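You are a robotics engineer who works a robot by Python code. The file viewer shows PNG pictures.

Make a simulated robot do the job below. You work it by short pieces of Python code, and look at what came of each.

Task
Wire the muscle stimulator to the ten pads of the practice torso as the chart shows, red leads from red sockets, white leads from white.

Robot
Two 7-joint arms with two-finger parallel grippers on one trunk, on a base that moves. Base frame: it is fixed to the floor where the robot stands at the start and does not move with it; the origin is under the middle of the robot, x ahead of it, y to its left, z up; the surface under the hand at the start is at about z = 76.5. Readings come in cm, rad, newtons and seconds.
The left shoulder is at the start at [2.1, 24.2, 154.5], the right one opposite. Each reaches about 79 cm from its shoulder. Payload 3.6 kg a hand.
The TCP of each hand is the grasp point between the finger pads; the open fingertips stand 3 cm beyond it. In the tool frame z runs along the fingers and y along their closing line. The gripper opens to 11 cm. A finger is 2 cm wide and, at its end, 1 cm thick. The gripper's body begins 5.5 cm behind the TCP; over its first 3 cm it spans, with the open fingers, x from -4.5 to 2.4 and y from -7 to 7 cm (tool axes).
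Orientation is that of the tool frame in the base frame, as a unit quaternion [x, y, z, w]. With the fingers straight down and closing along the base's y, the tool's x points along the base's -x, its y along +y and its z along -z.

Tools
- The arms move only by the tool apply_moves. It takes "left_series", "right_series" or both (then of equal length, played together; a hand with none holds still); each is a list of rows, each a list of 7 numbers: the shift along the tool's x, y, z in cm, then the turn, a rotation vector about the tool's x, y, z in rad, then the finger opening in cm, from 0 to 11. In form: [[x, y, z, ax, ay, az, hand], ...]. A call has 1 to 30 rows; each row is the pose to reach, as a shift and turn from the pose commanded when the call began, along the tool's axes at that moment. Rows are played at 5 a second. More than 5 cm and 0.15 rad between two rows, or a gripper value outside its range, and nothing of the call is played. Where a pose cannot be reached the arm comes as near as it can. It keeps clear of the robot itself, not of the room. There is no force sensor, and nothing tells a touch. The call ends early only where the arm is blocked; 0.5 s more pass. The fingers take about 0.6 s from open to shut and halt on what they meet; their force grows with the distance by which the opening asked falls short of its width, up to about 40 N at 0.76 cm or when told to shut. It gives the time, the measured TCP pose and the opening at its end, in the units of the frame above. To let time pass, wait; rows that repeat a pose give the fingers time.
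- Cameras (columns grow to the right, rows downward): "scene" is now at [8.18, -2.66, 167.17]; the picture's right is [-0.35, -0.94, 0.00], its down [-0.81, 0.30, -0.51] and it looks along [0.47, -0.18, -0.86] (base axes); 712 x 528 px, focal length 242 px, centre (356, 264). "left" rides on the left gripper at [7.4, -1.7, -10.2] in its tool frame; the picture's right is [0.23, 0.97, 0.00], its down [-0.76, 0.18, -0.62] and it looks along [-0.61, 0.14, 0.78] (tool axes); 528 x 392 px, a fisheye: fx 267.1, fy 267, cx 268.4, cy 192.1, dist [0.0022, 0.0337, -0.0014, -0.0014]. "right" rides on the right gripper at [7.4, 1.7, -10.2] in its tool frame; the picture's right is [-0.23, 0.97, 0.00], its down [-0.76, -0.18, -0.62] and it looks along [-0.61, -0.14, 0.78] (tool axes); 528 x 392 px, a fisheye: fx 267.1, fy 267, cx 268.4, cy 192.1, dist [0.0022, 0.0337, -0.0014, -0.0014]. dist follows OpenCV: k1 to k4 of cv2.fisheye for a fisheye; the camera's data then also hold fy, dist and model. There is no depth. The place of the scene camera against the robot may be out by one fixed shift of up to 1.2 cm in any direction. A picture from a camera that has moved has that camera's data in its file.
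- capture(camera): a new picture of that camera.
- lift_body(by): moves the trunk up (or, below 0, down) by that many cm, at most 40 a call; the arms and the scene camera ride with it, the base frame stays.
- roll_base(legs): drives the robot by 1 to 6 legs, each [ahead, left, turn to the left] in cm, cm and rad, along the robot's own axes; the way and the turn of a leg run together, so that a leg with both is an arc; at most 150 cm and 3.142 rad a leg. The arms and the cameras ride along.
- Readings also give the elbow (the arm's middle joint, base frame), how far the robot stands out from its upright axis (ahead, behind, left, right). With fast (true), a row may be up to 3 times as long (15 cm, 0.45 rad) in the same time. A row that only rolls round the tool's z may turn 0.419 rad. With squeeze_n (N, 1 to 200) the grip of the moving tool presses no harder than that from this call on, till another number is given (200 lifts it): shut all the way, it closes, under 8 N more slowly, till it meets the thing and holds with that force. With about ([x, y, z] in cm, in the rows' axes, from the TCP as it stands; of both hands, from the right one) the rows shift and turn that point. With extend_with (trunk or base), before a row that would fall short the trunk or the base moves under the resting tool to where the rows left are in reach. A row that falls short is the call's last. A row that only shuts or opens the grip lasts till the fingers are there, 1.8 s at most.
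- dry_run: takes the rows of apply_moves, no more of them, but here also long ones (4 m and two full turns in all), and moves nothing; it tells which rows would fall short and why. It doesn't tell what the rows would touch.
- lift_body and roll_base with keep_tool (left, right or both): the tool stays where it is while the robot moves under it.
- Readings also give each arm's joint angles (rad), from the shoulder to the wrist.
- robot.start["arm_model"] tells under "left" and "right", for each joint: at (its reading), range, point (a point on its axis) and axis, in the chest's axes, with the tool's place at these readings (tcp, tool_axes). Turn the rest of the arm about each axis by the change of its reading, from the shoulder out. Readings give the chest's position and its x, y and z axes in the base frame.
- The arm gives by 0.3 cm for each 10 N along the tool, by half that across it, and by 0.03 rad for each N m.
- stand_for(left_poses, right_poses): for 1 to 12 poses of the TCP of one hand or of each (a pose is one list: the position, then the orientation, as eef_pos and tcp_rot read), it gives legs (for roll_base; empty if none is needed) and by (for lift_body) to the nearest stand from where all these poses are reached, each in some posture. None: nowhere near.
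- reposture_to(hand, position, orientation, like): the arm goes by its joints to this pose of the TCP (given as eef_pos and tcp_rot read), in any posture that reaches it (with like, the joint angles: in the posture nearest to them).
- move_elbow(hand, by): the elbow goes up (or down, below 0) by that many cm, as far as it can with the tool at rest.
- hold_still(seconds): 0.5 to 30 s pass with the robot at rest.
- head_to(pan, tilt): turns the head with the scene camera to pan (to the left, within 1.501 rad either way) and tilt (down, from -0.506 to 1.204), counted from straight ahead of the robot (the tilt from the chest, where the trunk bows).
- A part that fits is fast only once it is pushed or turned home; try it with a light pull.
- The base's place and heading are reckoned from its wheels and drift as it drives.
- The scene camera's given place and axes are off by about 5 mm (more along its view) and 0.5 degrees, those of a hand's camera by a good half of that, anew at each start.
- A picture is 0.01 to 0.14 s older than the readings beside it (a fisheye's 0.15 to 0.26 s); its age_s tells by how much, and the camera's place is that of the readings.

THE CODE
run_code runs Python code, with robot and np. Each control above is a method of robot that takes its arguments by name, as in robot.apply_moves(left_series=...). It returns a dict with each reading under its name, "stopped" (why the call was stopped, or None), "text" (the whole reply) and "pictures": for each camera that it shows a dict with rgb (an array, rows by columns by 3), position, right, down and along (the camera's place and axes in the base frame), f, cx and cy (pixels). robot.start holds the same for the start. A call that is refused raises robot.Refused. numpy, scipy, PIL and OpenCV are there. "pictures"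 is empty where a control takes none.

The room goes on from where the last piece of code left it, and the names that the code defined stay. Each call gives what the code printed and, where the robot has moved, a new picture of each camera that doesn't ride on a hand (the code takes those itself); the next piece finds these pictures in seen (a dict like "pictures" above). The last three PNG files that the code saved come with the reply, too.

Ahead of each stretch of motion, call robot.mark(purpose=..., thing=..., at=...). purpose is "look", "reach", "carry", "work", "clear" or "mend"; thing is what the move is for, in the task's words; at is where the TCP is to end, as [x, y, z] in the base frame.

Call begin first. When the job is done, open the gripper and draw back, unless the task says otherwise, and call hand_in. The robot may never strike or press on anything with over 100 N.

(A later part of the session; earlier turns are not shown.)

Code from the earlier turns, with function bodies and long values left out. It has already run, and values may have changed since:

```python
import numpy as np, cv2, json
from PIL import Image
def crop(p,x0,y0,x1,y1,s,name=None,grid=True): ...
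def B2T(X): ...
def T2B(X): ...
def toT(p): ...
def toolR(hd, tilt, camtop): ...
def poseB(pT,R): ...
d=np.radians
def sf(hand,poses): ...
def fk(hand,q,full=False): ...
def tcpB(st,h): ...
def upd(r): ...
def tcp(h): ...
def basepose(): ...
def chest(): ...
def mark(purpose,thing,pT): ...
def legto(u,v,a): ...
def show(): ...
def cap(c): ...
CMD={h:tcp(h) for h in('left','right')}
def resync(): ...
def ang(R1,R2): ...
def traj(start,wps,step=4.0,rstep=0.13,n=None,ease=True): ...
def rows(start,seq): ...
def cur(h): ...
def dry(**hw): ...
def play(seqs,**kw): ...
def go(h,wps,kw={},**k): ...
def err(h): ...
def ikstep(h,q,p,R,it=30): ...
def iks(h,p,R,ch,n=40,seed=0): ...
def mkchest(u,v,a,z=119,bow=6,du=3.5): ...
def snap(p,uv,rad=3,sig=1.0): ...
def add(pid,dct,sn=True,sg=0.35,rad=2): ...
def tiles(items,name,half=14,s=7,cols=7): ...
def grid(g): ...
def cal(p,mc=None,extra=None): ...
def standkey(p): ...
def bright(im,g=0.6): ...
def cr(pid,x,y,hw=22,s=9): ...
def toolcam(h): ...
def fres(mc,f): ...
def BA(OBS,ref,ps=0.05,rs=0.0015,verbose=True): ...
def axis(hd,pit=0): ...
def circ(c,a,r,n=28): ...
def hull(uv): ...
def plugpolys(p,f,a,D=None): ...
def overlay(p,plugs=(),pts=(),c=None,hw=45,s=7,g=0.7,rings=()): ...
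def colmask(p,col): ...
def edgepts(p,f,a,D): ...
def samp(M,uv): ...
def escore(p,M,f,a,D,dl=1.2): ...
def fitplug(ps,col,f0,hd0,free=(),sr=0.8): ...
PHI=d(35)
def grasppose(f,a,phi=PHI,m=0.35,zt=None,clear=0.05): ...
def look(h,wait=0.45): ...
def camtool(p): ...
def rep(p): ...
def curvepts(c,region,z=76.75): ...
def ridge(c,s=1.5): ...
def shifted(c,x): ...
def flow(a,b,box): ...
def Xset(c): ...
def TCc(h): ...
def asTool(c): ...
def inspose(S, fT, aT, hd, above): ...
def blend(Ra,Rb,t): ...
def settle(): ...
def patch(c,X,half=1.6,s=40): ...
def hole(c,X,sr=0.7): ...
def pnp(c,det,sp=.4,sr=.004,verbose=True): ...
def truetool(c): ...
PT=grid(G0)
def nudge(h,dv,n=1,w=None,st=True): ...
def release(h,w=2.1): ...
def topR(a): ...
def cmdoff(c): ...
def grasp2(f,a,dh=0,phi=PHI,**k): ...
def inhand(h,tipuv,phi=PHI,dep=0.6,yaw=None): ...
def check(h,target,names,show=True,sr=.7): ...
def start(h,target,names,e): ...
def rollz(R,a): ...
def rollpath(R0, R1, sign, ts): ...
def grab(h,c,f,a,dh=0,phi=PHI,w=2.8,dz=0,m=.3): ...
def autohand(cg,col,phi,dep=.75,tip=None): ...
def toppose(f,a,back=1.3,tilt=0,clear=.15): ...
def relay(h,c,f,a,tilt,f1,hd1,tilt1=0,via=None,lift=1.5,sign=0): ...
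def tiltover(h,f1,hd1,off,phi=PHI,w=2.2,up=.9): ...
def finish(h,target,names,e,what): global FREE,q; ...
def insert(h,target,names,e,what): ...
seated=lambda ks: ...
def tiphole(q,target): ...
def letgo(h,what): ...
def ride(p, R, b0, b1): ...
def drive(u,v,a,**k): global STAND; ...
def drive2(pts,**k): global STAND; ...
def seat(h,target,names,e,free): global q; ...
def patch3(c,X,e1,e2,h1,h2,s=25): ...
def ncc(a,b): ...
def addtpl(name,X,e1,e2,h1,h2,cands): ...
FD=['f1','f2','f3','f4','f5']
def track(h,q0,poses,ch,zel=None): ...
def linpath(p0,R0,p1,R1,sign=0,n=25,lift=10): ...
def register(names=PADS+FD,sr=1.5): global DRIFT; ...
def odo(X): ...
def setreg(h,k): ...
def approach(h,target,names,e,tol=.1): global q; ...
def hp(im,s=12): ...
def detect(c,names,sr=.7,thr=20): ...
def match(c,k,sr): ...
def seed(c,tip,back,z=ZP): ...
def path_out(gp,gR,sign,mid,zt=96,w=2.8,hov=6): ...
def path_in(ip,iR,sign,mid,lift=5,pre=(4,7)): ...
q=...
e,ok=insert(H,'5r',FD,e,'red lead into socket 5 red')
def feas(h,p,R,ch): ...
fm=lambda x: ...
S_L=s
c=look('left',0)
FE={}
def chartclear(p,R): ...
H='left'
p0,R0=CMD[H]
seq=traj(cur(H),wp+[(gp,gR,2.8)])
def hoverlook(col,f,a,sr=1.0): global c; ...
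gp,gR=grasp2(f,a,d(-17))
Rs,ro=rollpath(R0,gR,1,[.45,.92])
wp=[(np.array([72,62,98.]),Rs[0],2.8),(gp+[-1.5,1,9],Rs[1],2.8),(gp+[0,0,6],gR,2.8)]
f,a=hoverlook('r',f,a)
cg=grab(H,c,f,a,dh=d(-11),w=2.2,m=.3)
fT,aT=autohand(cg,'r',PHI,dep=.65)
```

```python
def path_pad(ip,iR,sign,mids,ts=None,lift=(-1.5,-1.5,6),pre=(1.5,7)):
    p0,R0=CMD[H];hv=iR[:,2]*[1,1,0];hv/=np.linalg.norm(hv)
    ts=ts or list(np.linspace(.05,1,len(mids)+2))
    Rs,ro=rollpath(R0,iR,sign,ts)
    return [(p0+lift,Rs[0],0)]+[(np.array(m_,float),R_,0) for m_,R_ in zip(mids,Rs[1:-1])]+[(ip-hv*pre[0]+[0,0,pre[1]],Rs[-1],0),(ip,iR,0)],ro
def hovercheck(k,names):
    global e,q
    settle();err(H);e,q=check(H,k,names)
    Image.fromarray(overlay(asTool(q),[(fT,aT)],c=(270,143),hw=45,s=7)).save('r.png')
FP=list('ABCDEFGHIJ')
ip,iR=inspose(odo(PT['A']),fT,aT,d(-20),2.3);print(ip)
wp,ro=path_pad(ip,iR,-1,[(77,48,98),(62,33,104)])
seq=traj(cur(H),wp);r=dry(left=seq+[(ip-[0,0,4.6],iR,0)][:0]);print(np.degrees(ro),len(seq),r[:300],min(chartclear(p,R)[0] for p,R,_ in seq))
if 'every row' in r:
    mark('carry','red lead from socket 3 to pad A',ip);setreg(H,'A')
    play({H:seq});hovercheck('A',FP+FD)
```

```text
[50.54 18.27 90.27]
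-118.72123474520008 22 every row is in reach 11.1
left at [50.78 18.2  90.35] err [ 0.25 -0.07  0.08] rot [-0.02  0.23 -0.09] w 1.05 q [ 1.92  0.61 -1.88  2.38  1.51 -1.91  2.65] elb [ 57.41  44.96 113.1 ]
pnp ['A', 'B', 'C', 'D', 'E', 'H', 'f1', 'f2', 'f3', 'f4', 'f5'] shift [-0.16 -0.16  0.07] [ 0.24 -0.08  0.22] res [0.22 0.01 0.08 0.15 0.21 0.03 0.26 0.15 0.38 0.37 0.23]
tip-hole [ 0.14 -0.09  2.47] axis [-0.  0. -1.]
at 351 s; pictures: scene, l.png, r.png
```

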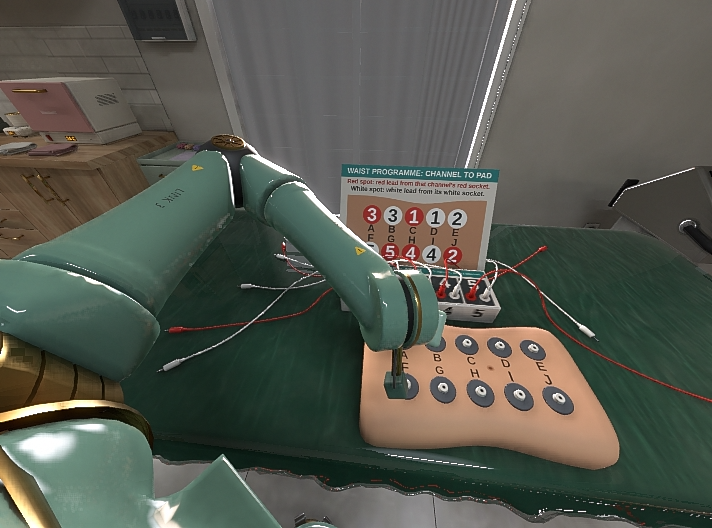

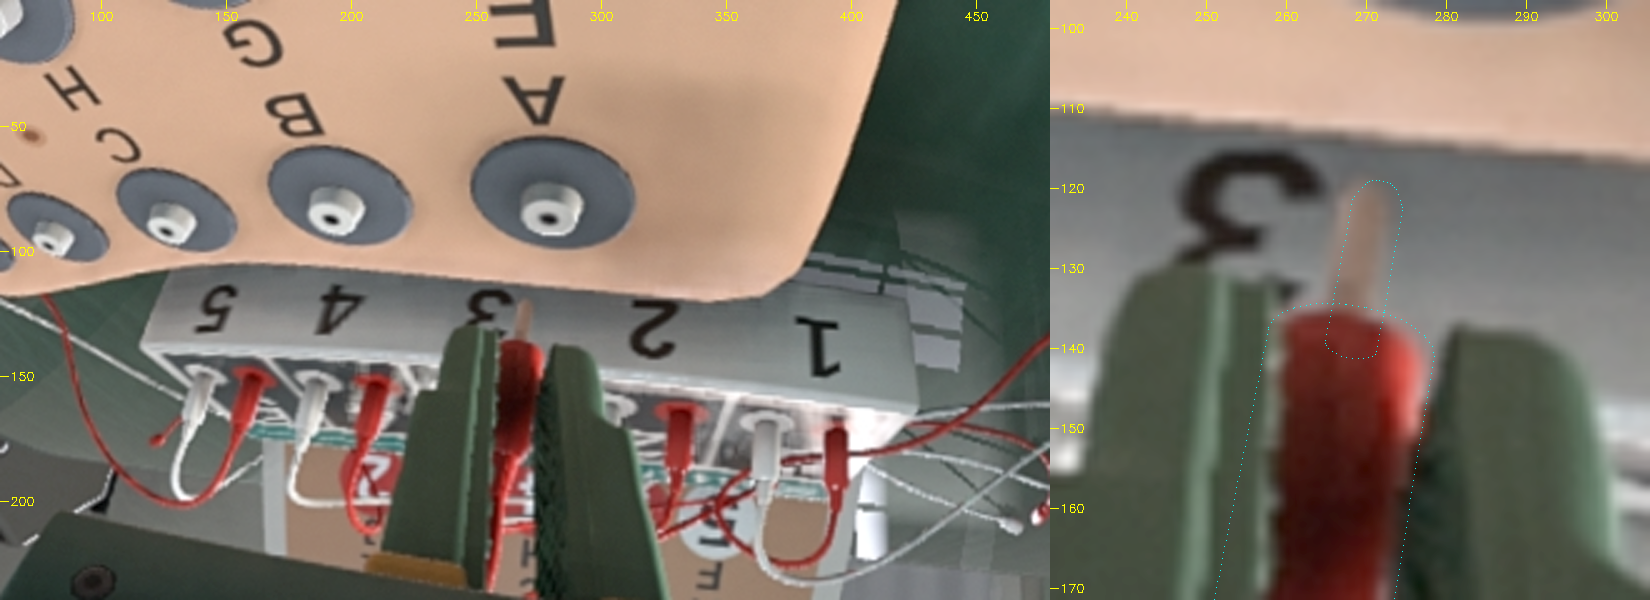

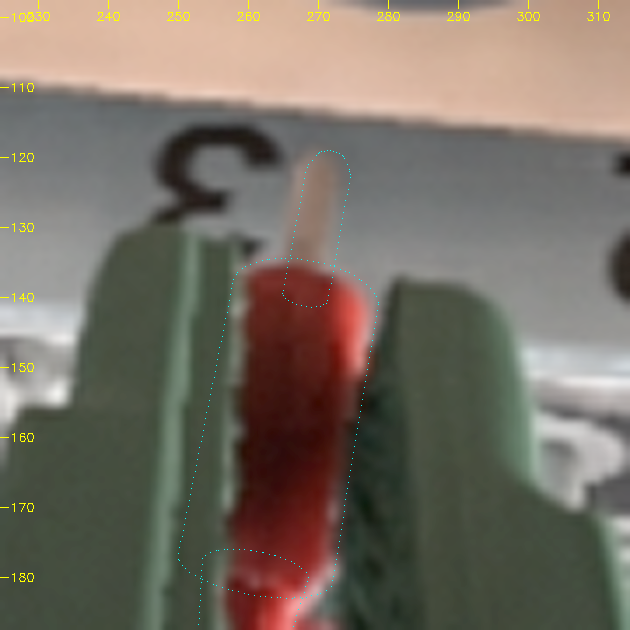

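```python
fT,aT=inhand(H,(270.2,119.3),PHI,.65);e=tiphole(q,'A');print(e)
e,ok=insert(H,'A',list('BCDEFGHIJ')+FD,e,'red lead into pad A')
```

```text
[ 0.11 -0.19  2.48]
pnp ['B', 'C', 'D', 'E', 'G', 'H', 'f1', 'f4', 'f5'] shift [ 0.1   0.1  -0.03] [ 0.16 -0.1   0.23] res [0.08 0.1  0.03 0.12 0.03 0.07 0.17 0.23 0.25]
tip-hole [-0.12 -0.08  0.34] axis [ 0.  0. -1.]
pnp ['B', 'C', 'D', 'E', 'G', 'H', 'f1', 'f4', 'f5'] shift [-0.03 -0.02 -0.14] [ 0.17 -0.16  0.26] res [0.13 0.04 0.09 0.23 0.04 0.08 0.26 0.55 0.3 ]
tip-hole [-0.1   0.04 -0.69] axis [ 0. -0. -1.]
pnp ['B', 'C', 'D', 'E', 'F', 'G', 'H', 'f1', 'f4', 'f5'] shift [-0.08  0.05  0.14] [ 0.11 -0.15  0.34] res [0.15 0.02 0.06 0.32 0.18 0.17 0.05 0.2  0.27 0.43]
tip-hole [-0.08  0.02 -1.39] axis [ 0.02 -0.01 -1.  ]
pressed: depth -1.43 give 0.79
pnp ['B', 'C', 'D', 'E', 'G', 'H', 'f1', 'f4', 'f5'] shift [ 0.    0.08 -0.02] [ 0.14 -0.15  0.25] res [0.08 0.02 0.04 0.25 0.06 0.06 0.2  0.4  0.36]
tip-hole [-0.09  0.05 -1.37] axis [ 0. -0. -1.]
pulled: depth -1.43 give -0.11
HOLDS
at 356 s; pictures: scene, l.png
```

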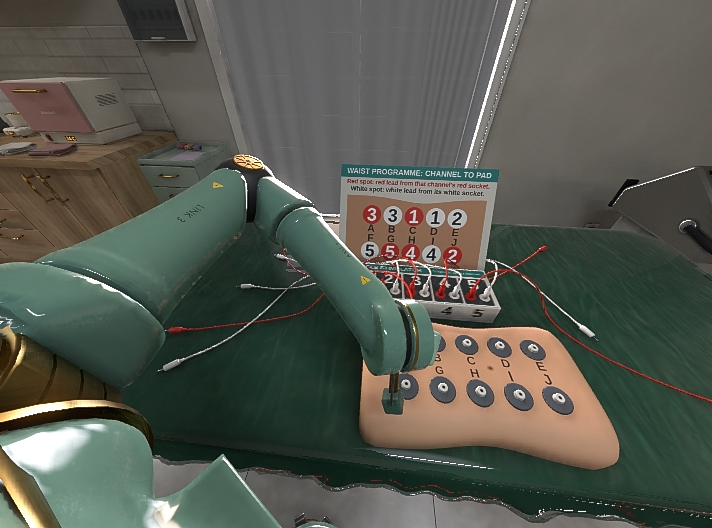

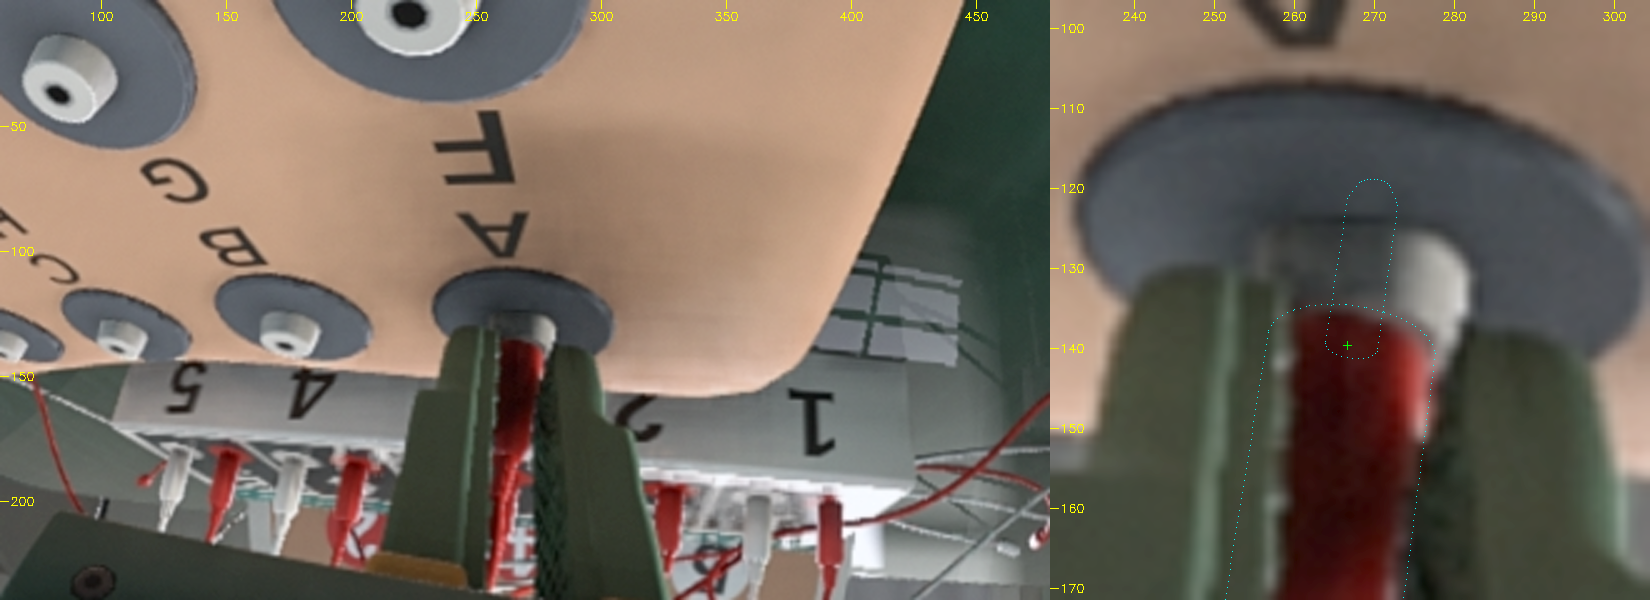

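```python
s=look('scene',0);Image.fromarray(crop(s,230,200,520,400,5)).save('s.png')
def path_pick(gp,gR,sign,mids,w=2.8,hov=6,back=3,up=9,ts=None,pre=(-1.5,0,3)):
    p0,R0=CMD[H];hv=R0[:,2]*[1,1,0];hv/=np.linalg.norm(hv)
    Rs,ro=rollpath(R0,gR,sign,ts or list(np.linspace(.04,.95,len(mids)+2)))
    E=gp+[0,0,hov]
    return [(p0-hv*1.9+[0,0,2.6],R0,2.0),(p0-hv*back+[0,0,up],Rs[0],2.2)]+[(np.array(m_,float),R_,w) for m_,R_ in zip(mids,Rs[1:-1])]+[(E+pre,Rs[-1],w),(E,gR,w)],ro
f,a=FE['3w'];gp,gR=grasp2(f,a,d(-18));print(gp,chartclear(gp,gR))
wp,ro=path_pick(gp,gR,1,[(58,30,104),(76,46,99)],back=2)
seq=traj(cur(H),wp+[(gp,gR,2.8)]);print(np.degrees(ro),len(seq),dry(left=seq)[:300],min(chartclear(p,R)[0] for p,R,_ in seq))
```

```text
[90.89 51.73 78.98] (np.float64(9.1), array([79.18, 41.48, 89.88]))
133.90705592436134 25 every row is in reach 9.1
at 356 s; pictures: scene, s.png
```

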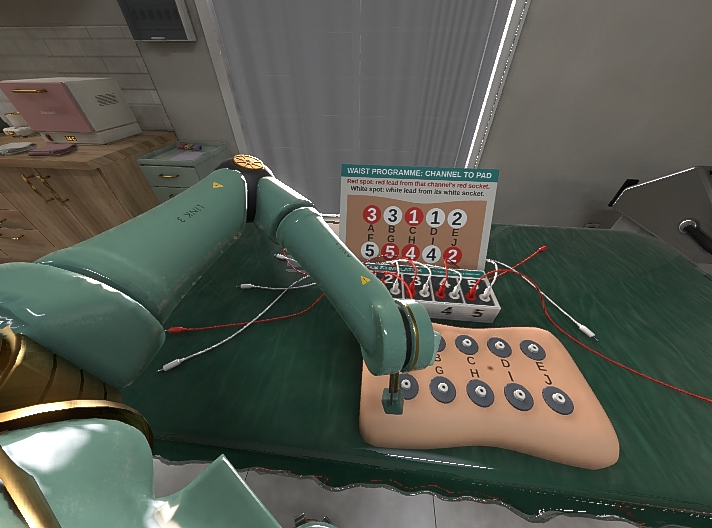

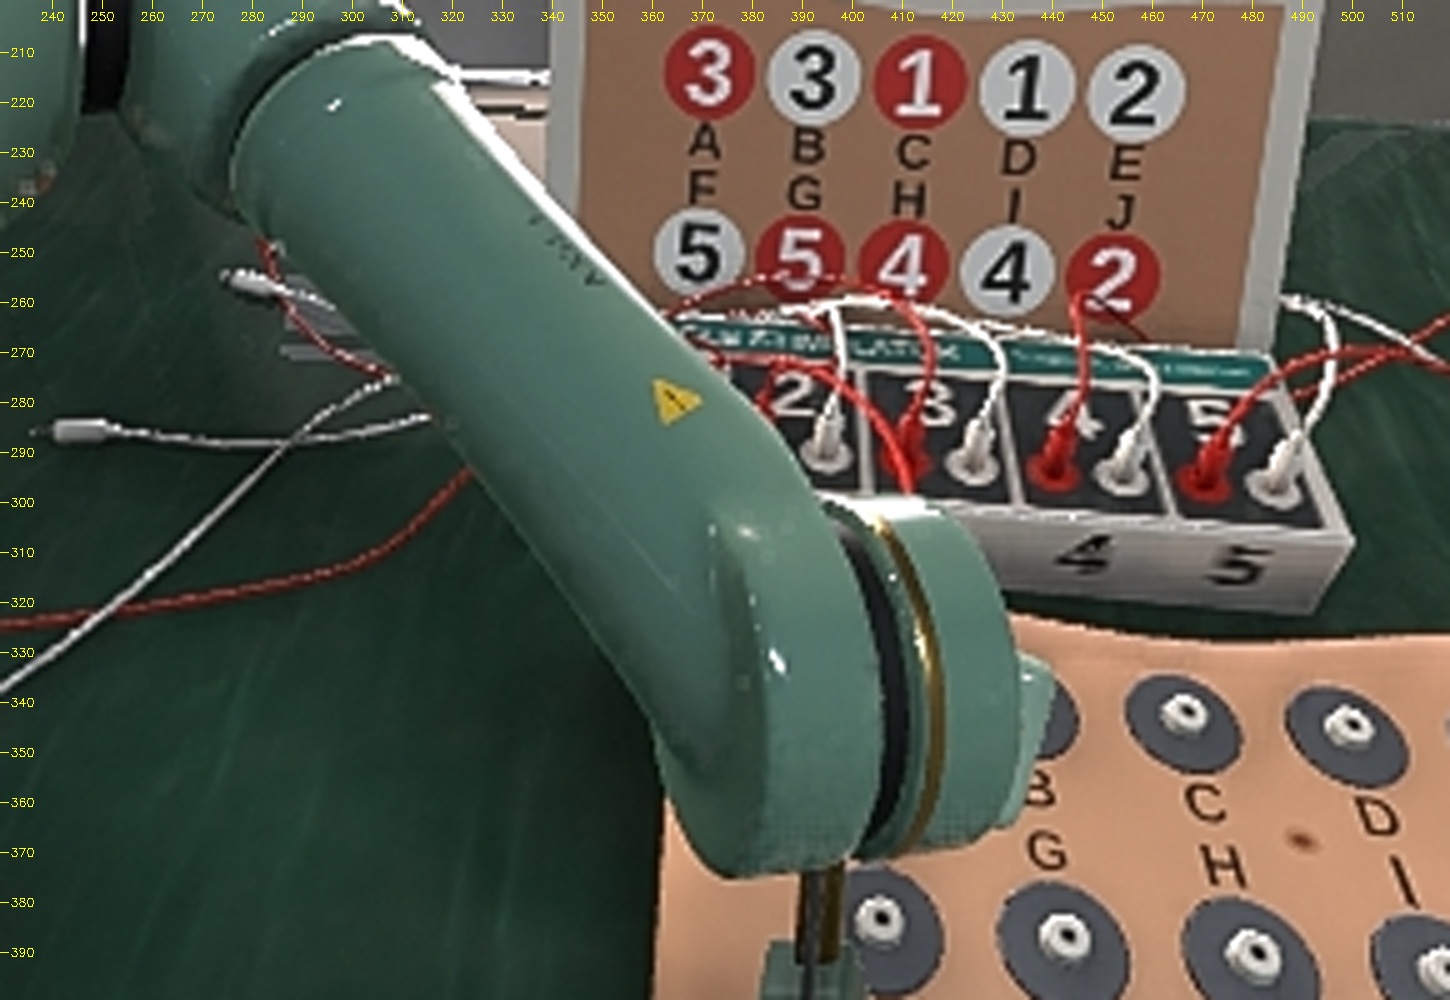

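```python
PADDONE={'A':'3r'};FP=[k for k in 'ABCDEFGHIJ' if k not in PADDONE]
wp,ro=path_pick(gp,gR,1,[(57,31,106),(76,47,100)],back=2,up=11)
seq=traj(cur(H),wp+[(gp,gR,2.8)]);r=dry(left=seq);print(len(seq),r[:300],min(chartclear(p,R)[0] for p,R,_ in seq))
if 'every row' in r:
    letgo(H,'red lead in pad A');mark('reach','free plug of the white lead from socket 3',gp)
    wp,ro=path_pick(gp,gR,1,[(57,31,106),(76,47,100)],back=2,up=11)
    go(H,wp);f,a=hoverlook('w',f,a)
    s=look('scene',0);Image.fromarray(crop(s,230,200,520,400,5)).save('s.png')
```

```text
25 every row is in reach 9.1
left at [90.68 51.8  85.01] err [-0.21  0.06  0.03] rot [ 0.18  0.46 -0.04] w 2.84 q [ 1.57  0.93 -1.72  1.02  1.   -1.42 -0.99] elb [ 55.44  55.01 105.97]
plug [92.7  54.45 77.03] hd 55.5 pit 0.0 score 0.69 {}
at 363 s; pictures: scene, l.png, s.png
```

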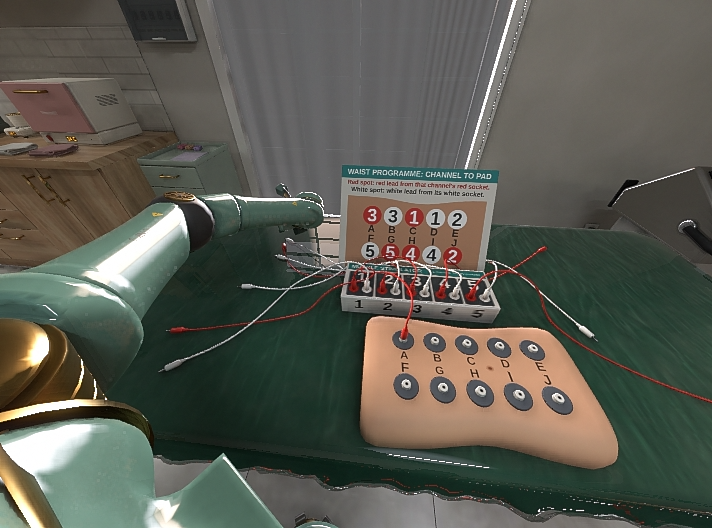

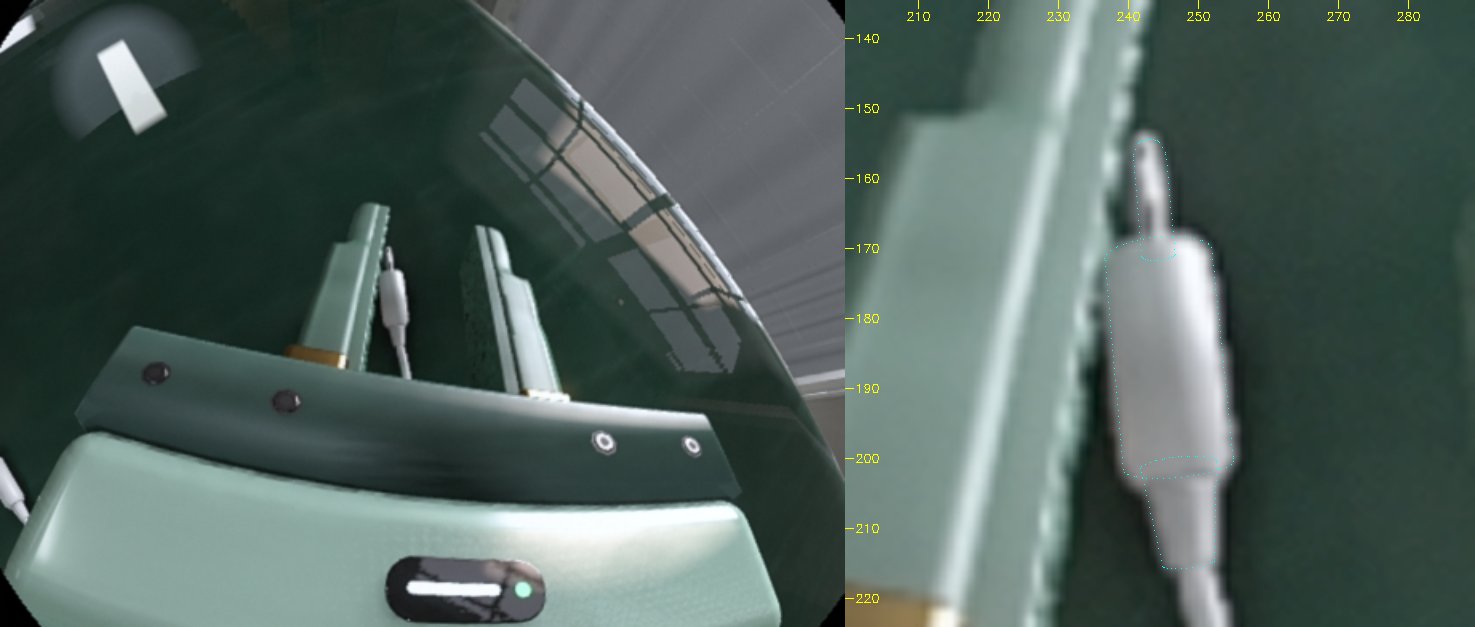

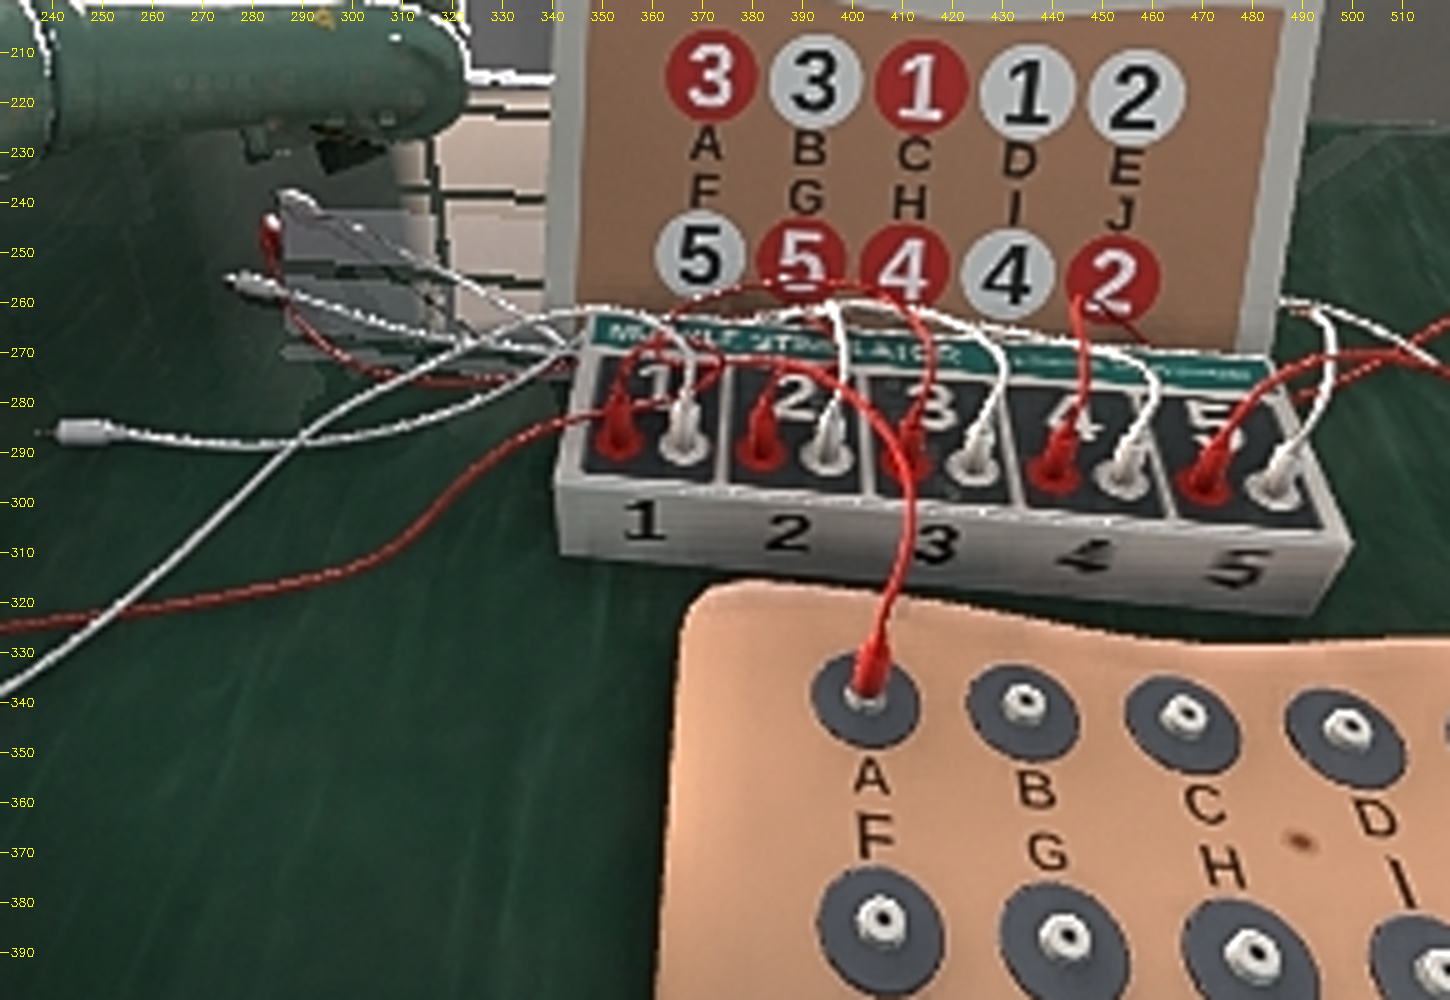

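```python
cg=grab(H,c,f,a,dh=d(-14),w=2.4,m=.35)
fT,aT=autohand(cg,'w',PHI,dep=.65)
```

```text
dz [-0.08 -0.19  0.13] w 1.02
corner [91.74 52.96 76.55]
tip px [270.4 114. ] f [ 0.52 -0.01  3.93] a [ 0.57 -0.02  0.82]
at 365 s; pictures: scene, r.png
```

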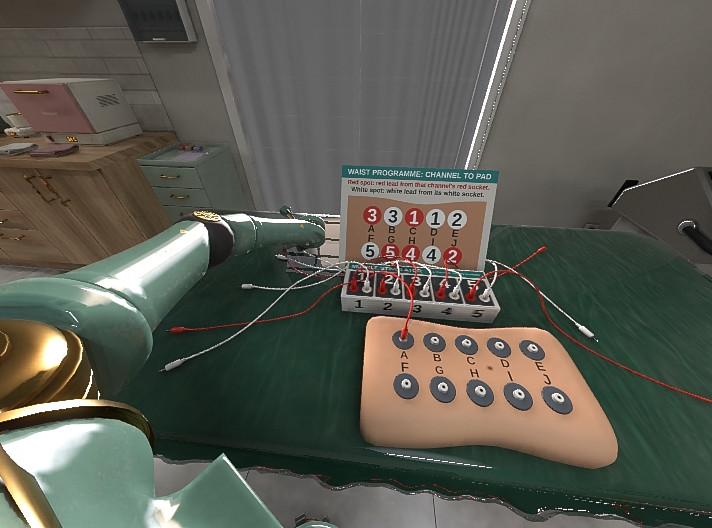

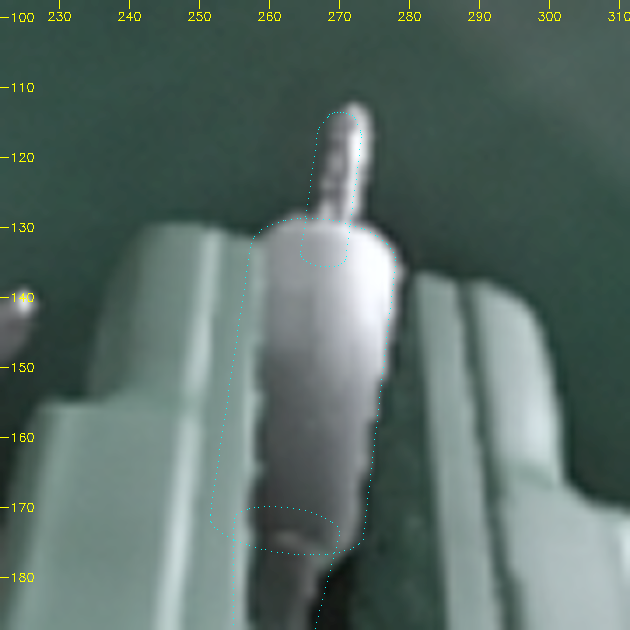

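```python
fT,aT=inhand(H,(271.2,113.3),PHI,.65)
ip,iR=inspose(odo(PT['B']),fT,aT,d(-14),2.3);print(ip)
wp,ro=path_pad(ip,iR,-1,[(79,45,99),(62,26,108)],lift=(-1.5,-.5,6),pre=(1.5,9))
seq=traj(cur(H),wp);r=dry(left=seq+[(ip-[0,0,4.6],iR,0)]);print(np.degrees(ro),len(seq),r[:300],min(chartclear(p,R)[0] for p,R,_ in seq))
if 'every row' in r:
    mark('carry','white lead from socket 3 to pad B',ip);setreg(H,'B')
    play({H:seq});hovercheck('B',FP+FD)
    s=look('scene',0);Image.fromarray(crop(s,230,200,520,400,5)).save('s.png')
```

```text
[50.4  11.84 90.7 ]
-138.21164772200558 25 every row is in reach 10.4
left at [50.35 11.83 90.62] err [-0.05 -0.01 -0.08] rot [ 0.14 -0.01  0.28] w 1.03 q [ 1.98  0.33 -1.91  2.12  1.66 -1.9   2.75] elb [ 55.62  36.5  115.52]
pnp ['B', 'C', 'D', 'E', 'f1', 'f3', 'f4', 'f5'] shift [ 0.1  -0.07  0.09] [ 0.08 -0.12  0.21] res [0.17 0.07 0.08 0.17 0.28 0.3  0.32 0.28]
tip-hole [ 0.07 -0.11  2.35] axis [ 0.  0. -1.]
at 371 s; pictures: scene, l.png, r.png, s.png
```

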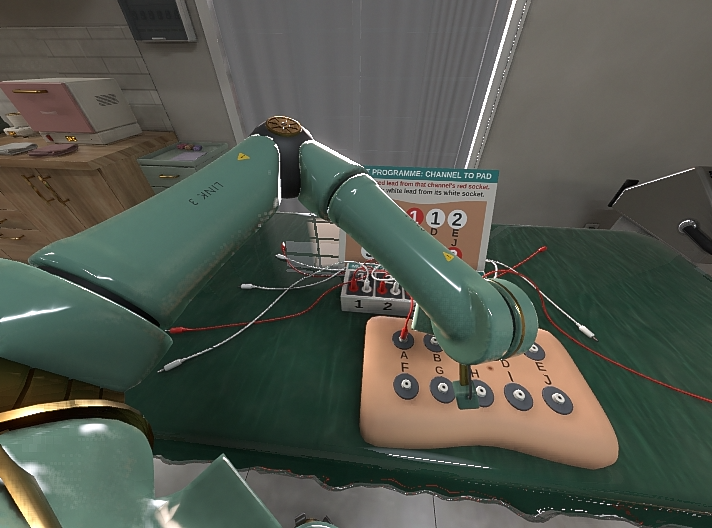

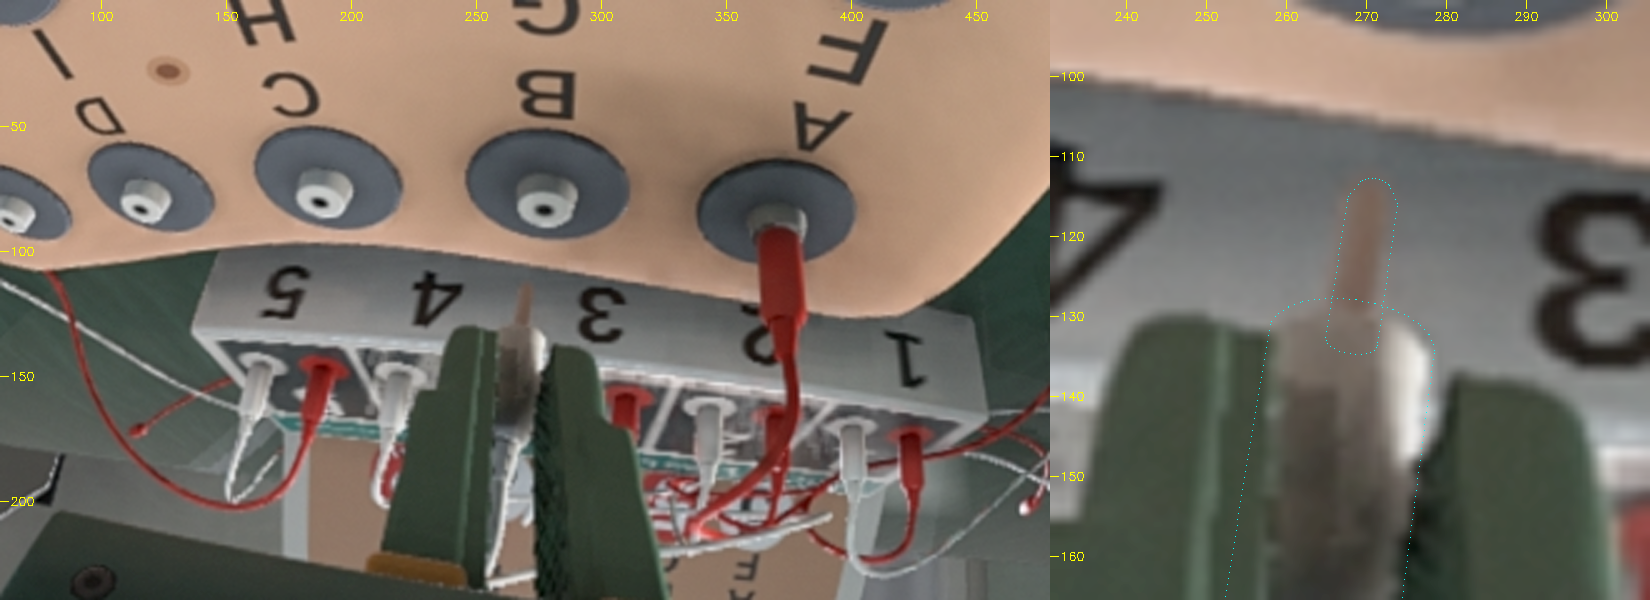

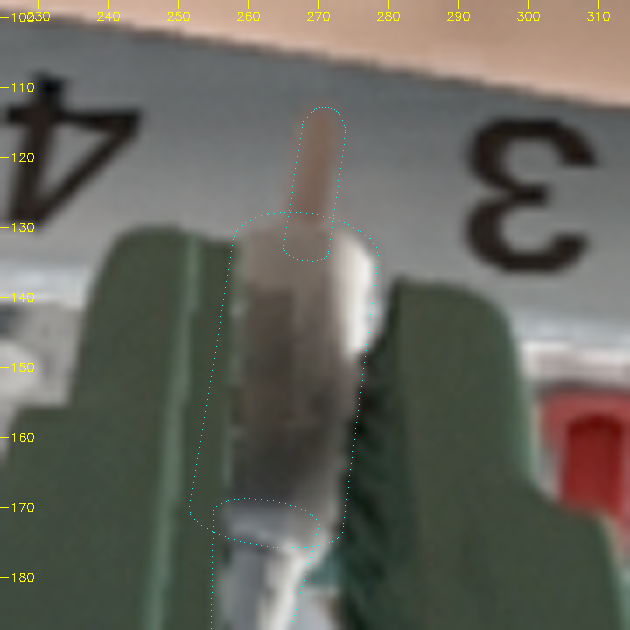

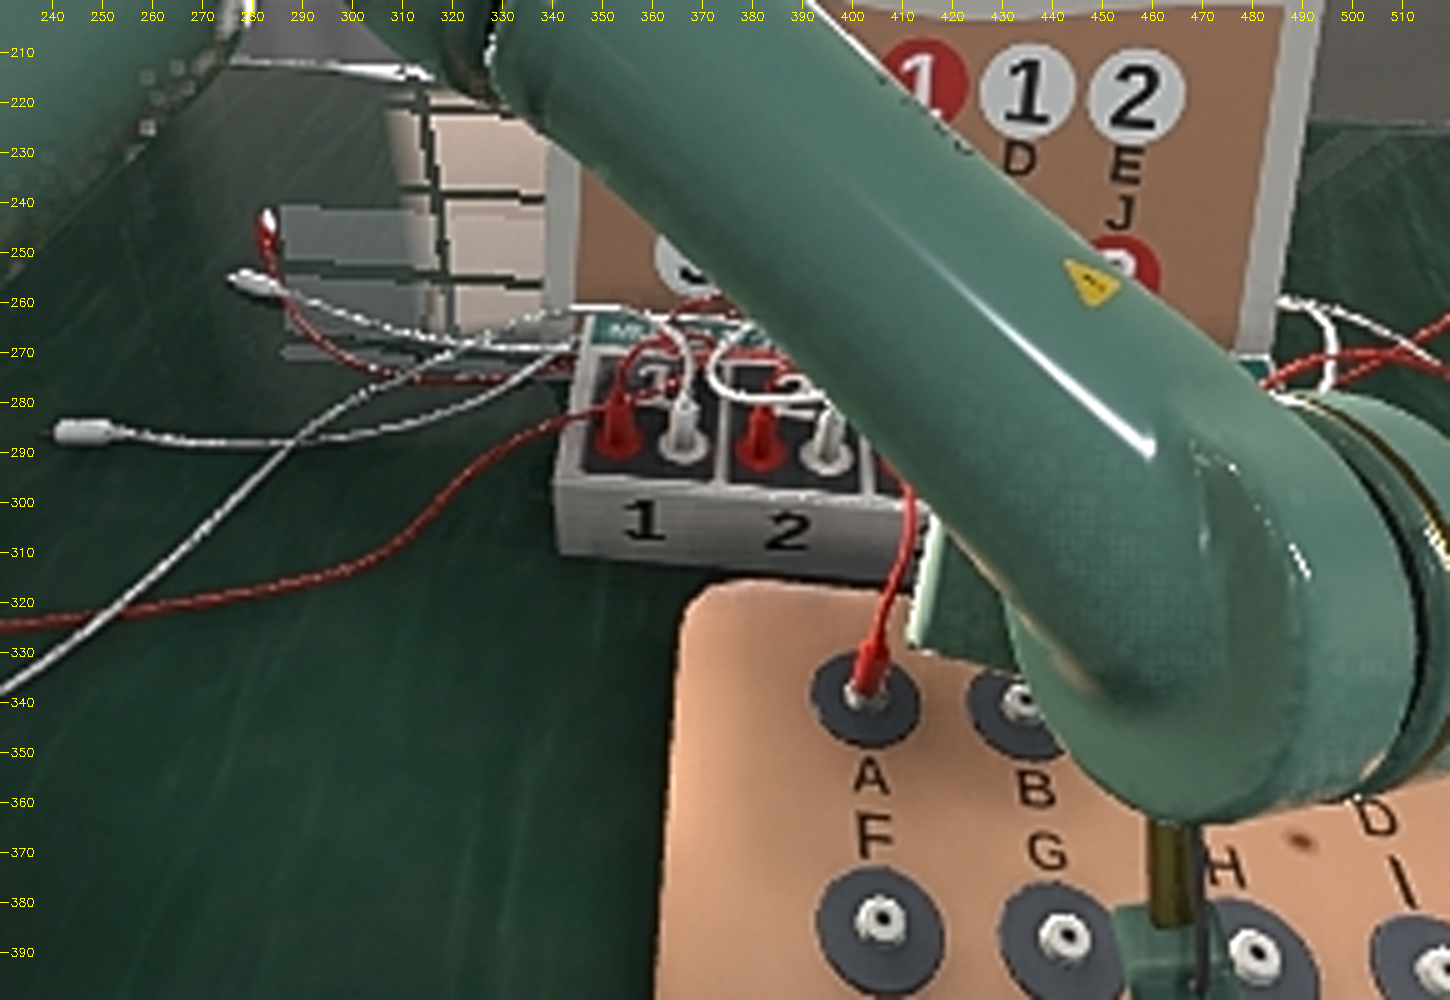

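```python
fT,aT=inhand(H,(270.8,113.3),PHI,.65);e=tiphole(q,'B')
e,ok=insert(H,'B',list('CDEFGHIJ')+FD,e,'white lead into pad B')
```

```text
pnp ['C', 'D', 'E', 'I', 'f1', 'f3', 'f4', 'f5'] shift [-0.16  0.18 -0.02] [ 0.08 -0.14  0.19] res [0.21 0.09 0.08 0.07 0.24 0.21 0.37 0.34]
tip-hole [-0.09 -0.12  0.41] axis [-0. -0. -1.]
pnp ['C', 'D', 'E', 'F', 'I', 'f1', 'f4', 'f5'] shift [ 0.02 -0.14 -0.11] [ 0.19 -0.2   0.32] res [0.16 0.02 0.21 0.16 0.24 0.16 0.5  0.35]
tip-hole [ 0.06  0.   -0.53] axis [ 0.01 -0.01 -1.  ]
pnp ['C', 'D', 'E', 'F', 'H', 'f1', 'f4', 'f5'] shift [ 0.06 -0.06  0.  ] [ 0.07 -0.05  0.25] res [0.07 0.01 0.27 0.23 0.31 0.11 0.71 0.41]
tip-hole [ 0.05 -0.01 -1.46] axis [ 0.02 -0.01 -1.  ]
pressed: depth -1.44 give 0.79
pnp ['C', 'D', 'E', 'F', 'H', 'f1', 'f4', 'f5'] shift [-0.12  0.    0.07] [ 0.2  -0.1   0.29] res [0.05 0.14 0.22 0.24 0.26 0.12 0.67 0.4 ]
tip-hole [ 0.03 -0.01 -1.45] axis [-0.   -0.01 -1.  ]
pulled: depth -1.43 give -0.1
HOLDS
at 377 s; pictures: scene, l.png
```

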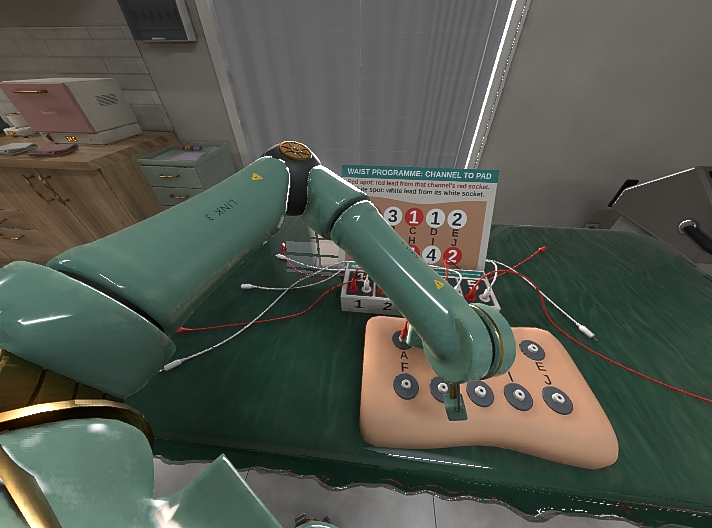

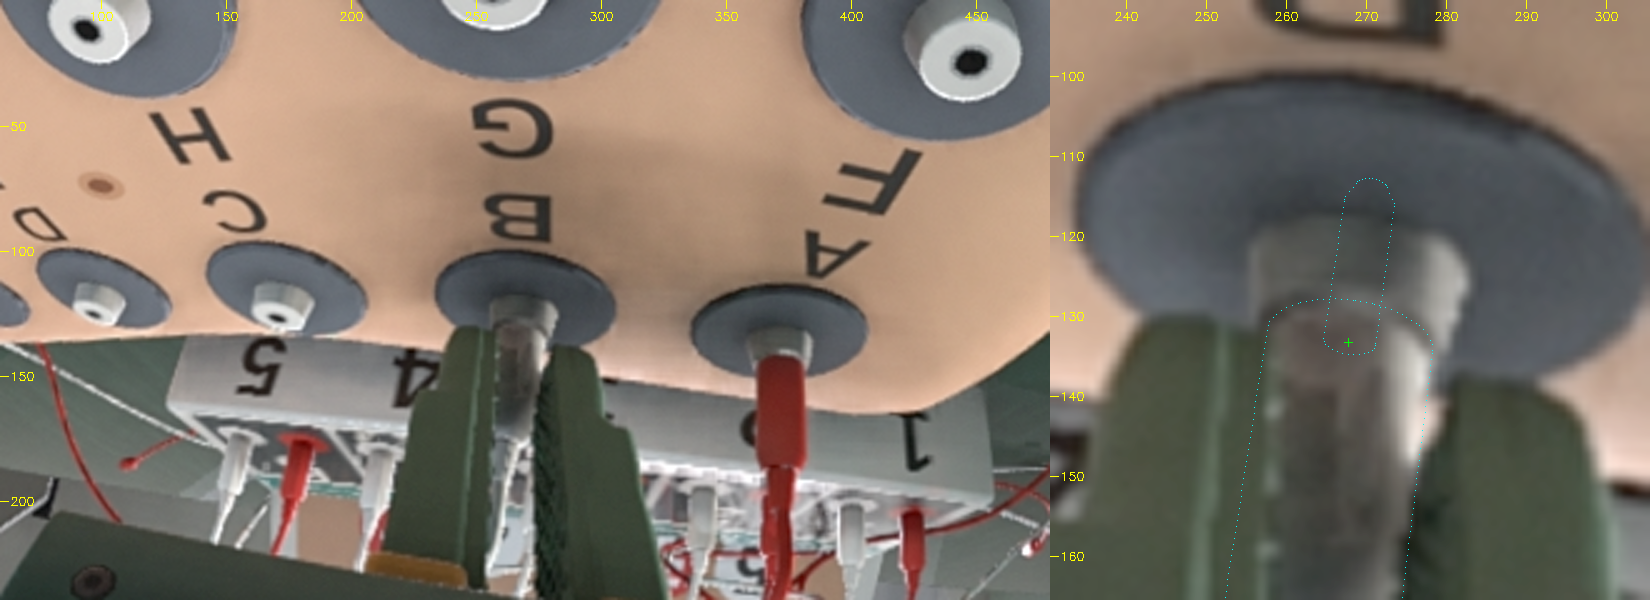

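```python
PADDONE['B']='3w';FP=[k for k in 'ABCDEFGHIJ' if k not in PADDONE]
for n,col,tip,back in [('1w','w',(159,371.5),(183,361)),('1r','r',(166,331),(188,329)),('2w','w',(238,286),(253,286))]:
    f0,hd=seed(S_L,tip,back);FE[n]=fitplug([S_L],col,f0,hd,sr=.6)
f,a=FE['1w']
for dh in (0,-10):
  gp,gR=grasp2(f,a,d(dh));print(gp)
  for mids in ([(54,30,104),(54,52,95)],[(58,30,102),(56,52,93)]):
    wp,ro=path_pick(gp,gR,1,mids,back=2,up=11,pre=(2,-2,2))
    seq=traj(cur(H),wp+[(gp,gR,2.8)]);print(np.degrees(ro),len(seq),dry(left=seq)[:200])
```

```text
plug [45.32 65.82 77.03] hd 129.1 pit 0.0 score 0.88 {}
plug [53.96 70.55 77.03] hd 99.4 pit 0.0 score 0.74 {}
plug [69.34 60.42 77.03] hd 92.2 pit 0.0 score 0.94 {}
[47.42 63.22 78.98]
49.8313550167869 23 left hand would fall short: row 16, 17, 18, 19, 20, 21, 22 (row 16: joint 3, 5 at its end (1 is at the shoulder); short by 0.7 cm and 0.017 rad; another posture of the arm reaches the last pose; with 
49.8313550167869 24 left hand would fall short: row 19, 20, 21, 22 (row 19: joint 3, 5, 6 at its end (1 is at the shoulder); short by 2.0 cm and 0.07 rad; another posture of the arm reaches the last pose; with extend_wit
[47.17 63.05 78.98]
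62.236433293063094 23 left hand would fall short: row 16, 17, 18, 19, 20, 21 (row 16: joint 3, 6 at its end (1 is at the shoulder); short by 0.8 cm and 0.035 rad; another posture of the arm reaches the last pose; with exte
62.236433293063094 24 left hand would fall short: row 19, 20, 21, 22 (row 19: joint 3, 6 at its end (1 is at the shoulder); short by 2.7 cm and 0.105 rad; another posture of the arm reaches the last pose; with extend_with
at 377 s; pictures: scene
```

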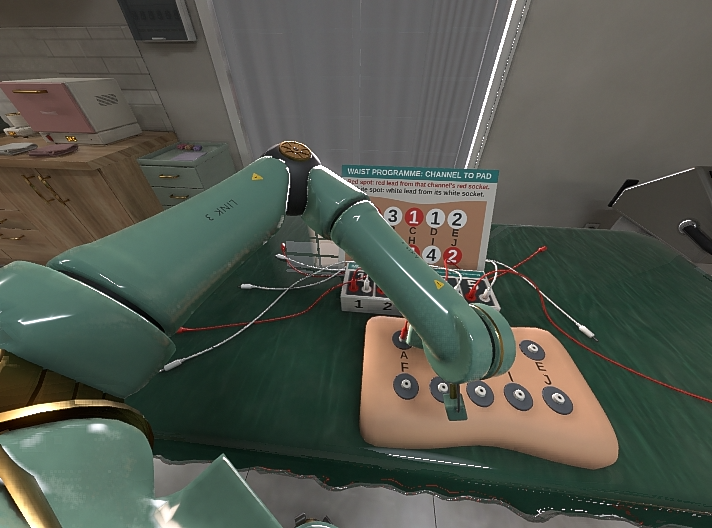

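```python
def chest():
    return CH()
ch=mkchest(*basepose(),111.5,12.7,7.9)
for dh in (0,-12,-24):
    gp,gR=grasp2(f,a,d(dh))
    for hv_ in (0,6):
        sol=iks('left',gp+[0,0,hv_],gR,ch,25);print(dh,hv_,[(q_.round(1).tolist(),el.round(0).tolist()) for q_,el in sol if q_[5]<0][:3],fm(feas('left',gp+[0,0,hv_],gR,ch)))
for dh in (-12,-22):
  gp,gR=grasp2(f,a,d(dh))
  for mids,ts in (([(58,32,104),(58,56,95)],[.02,.15,.55,.9]),([(54,30,104),(48,52,92)],[.04,.4,.8,1])):
    wp,ro=path_pick(gp,gR,1,mids,back=2,up=11,pre=(2,-2,2),ts=ts)
    seq=traj(cur(H),wp+[(gp,gR,2.8)]);print(dh,mids,len(seq),dry(left=seq)[:200])
```

```text
0 0 [([0.6, 1.5, -1.1, 2.0, 2.3, -2.4, 1.1], [45.0, 71.0, 107.0]), ([-0.1, 1.4, -0.3, 2.0, 2.6, -2.9, 1.4], [42.0, 71.0, 104.0]), ([-0.9, 2.5, -0.3, 2.0, 2.4, -1.0, 0.3], [56.0, 49.0, 119.0])] 0.52
0 6 [([0.4, 1.6, -0.8, 2.1, 2.5, -2.6, 1.2], [44.0, 71.0, 112.0]), ([-0.7, 2.6, -0.4, 2.1, 2.4, -1.1, 0.3], [54.0, 50.0, 125.0]), ([0.4, 1.6, -0.8, 2.1, 2.5, -2.6, 1.2], [44.0, 71.0, 112.0])] 0.19
-12 0 [([0.2, 1.5, -0.7, 2.1, 2.3, -2.6, 1.2], [44.0, 71.0, 106.0]), ([-0.1, 1.4, -0.4, 2.1, 2.4, -2.9, 1.4], [42.0, 71.0, 104.0]), ([-0.9, 2.6, -0.3, 2.1, 2.1, -1.0, 0.5], [56.0, 48.0, 119.0])] 0.43
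-12 6 [([0.2, 1.6, -0.6, 2.2, 2.4, -2.6, 1.2], [44.0, 71.0, 112.0]), ([-0.7, 2.6, -0.4, 2.2, 2.1, -1.1, 0.4], [54.0, 50.0, 125.0]), ([0.1, 1.7, -0.6, 2.2, 2.4, -2.6, 1.2], [44.0, 71.0, 112.0])] 0.11
-24 0 [([-0.1, 1.4, -0.4, 2.2, 2.3, -2.9, 1.3], [42.0, 71.0, 104.0]), ([-0.1, 1.4, -0.4, 2.2, 2.3, -2.9, 1.3], [42.0, 71.0, 104.0]), ([-1.0, 2.6, -0.2, 2.2, 1.8, -1.1, 0.7], [56.0, 48.0, 118.0])] 0.32
-24 6 [([0.1, 1.7, -0.6, 2.3, 2.3, -2.6, 1.2], [44.0, 71.0, 112.0]), ([-0.7, 2.6, -0.3, 2.3, 1.9, -1.2, 0.6], [54.0, 50.0, 125.0]), ([0.2, 1.6, -0.7, 2.3, 2.3, -2.6, 1.2], [44.0, 71.0, 112.0])] 0.05
-12 [(58, 32, 104), (58, 56, 95)] 26 every row is in reach
-12 [(54, 30, 104), (48, 52, 92)] 22 left hand would fall short: row 17, 18, 19, 20 (row 17: joint 3, 5, 6 at its end (1 is at the shoulder); short by 1.4 cm and 0.035 rad; another posture of the arm reaches the last pose; with extend_wi
-22 [(58, 32, 104), (58, 56, 95)] 26 every row is in reach
-22 [(54, 30, 104), (48, 52, 92)] 22 left hand would fall short: row 17, 18, 19, 20 (row 17: joint 3, 6 at its end (1 is at the shoulder); short by 2.0 cm and 0.07 rad; another posture of the arm reaches the last pose; with extend_with t
at 377 s; pictures: scene
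```

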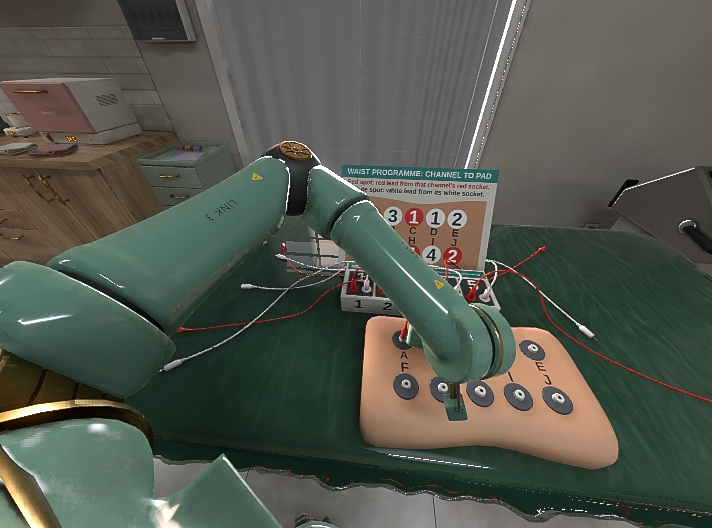

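```python
import linecache
src=[(k,l) for k,v in linecache.cache.items() if k.startswith('code') and len(v)>2 for l in v[2] if l.startswith('def chest')]
print(src)
```

```text
[('code9', 'def chest():\n'), ('code140', 'def chest():\n')]
at 377 s; pictures: none, as the robot has not moved
```

```python
L_=linecache.cache['code9'][2];i=L_.index('def chest():\n');j=i+1
while L_[j].startswith(' '):j+=1
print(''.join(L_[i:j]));exec(''.join(L_[i:j]),globals());print(chest())
gp,gR=grasp2(f,a,d(-12));mids=[(58,32,104),(58,56,95)];ts=[.02,.15,.55,.9]
letgo(H,'white lead in pad B');mark('reach','free plug of the white lead from socket 1',gp)
wp,ro=path_pick(gp,gR,1,mids,back=2,up=11,pre=(2,-2,2),ts=ts)
go(H,wp);f,a=hoverlook('w',f,a)
s=look('scene',0);Image.fromarray(crop(s,320,230,520,370,7)).save('s.png')
```

```text
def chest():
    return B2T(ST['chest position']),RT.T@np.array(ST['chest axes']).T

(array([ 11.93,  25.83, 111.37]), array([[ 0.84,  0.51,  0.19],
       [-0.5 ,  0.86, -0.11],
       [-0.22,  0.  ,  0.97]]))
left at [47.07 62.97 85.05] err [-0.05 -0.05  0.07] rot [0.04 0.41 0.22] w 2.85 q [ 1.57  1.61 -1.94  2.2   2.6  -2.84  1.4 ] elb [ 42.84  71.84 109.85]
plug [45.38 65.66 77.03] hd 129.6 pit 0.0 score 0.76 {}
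at 383 s; pictures: scene, l.png, s.png
```

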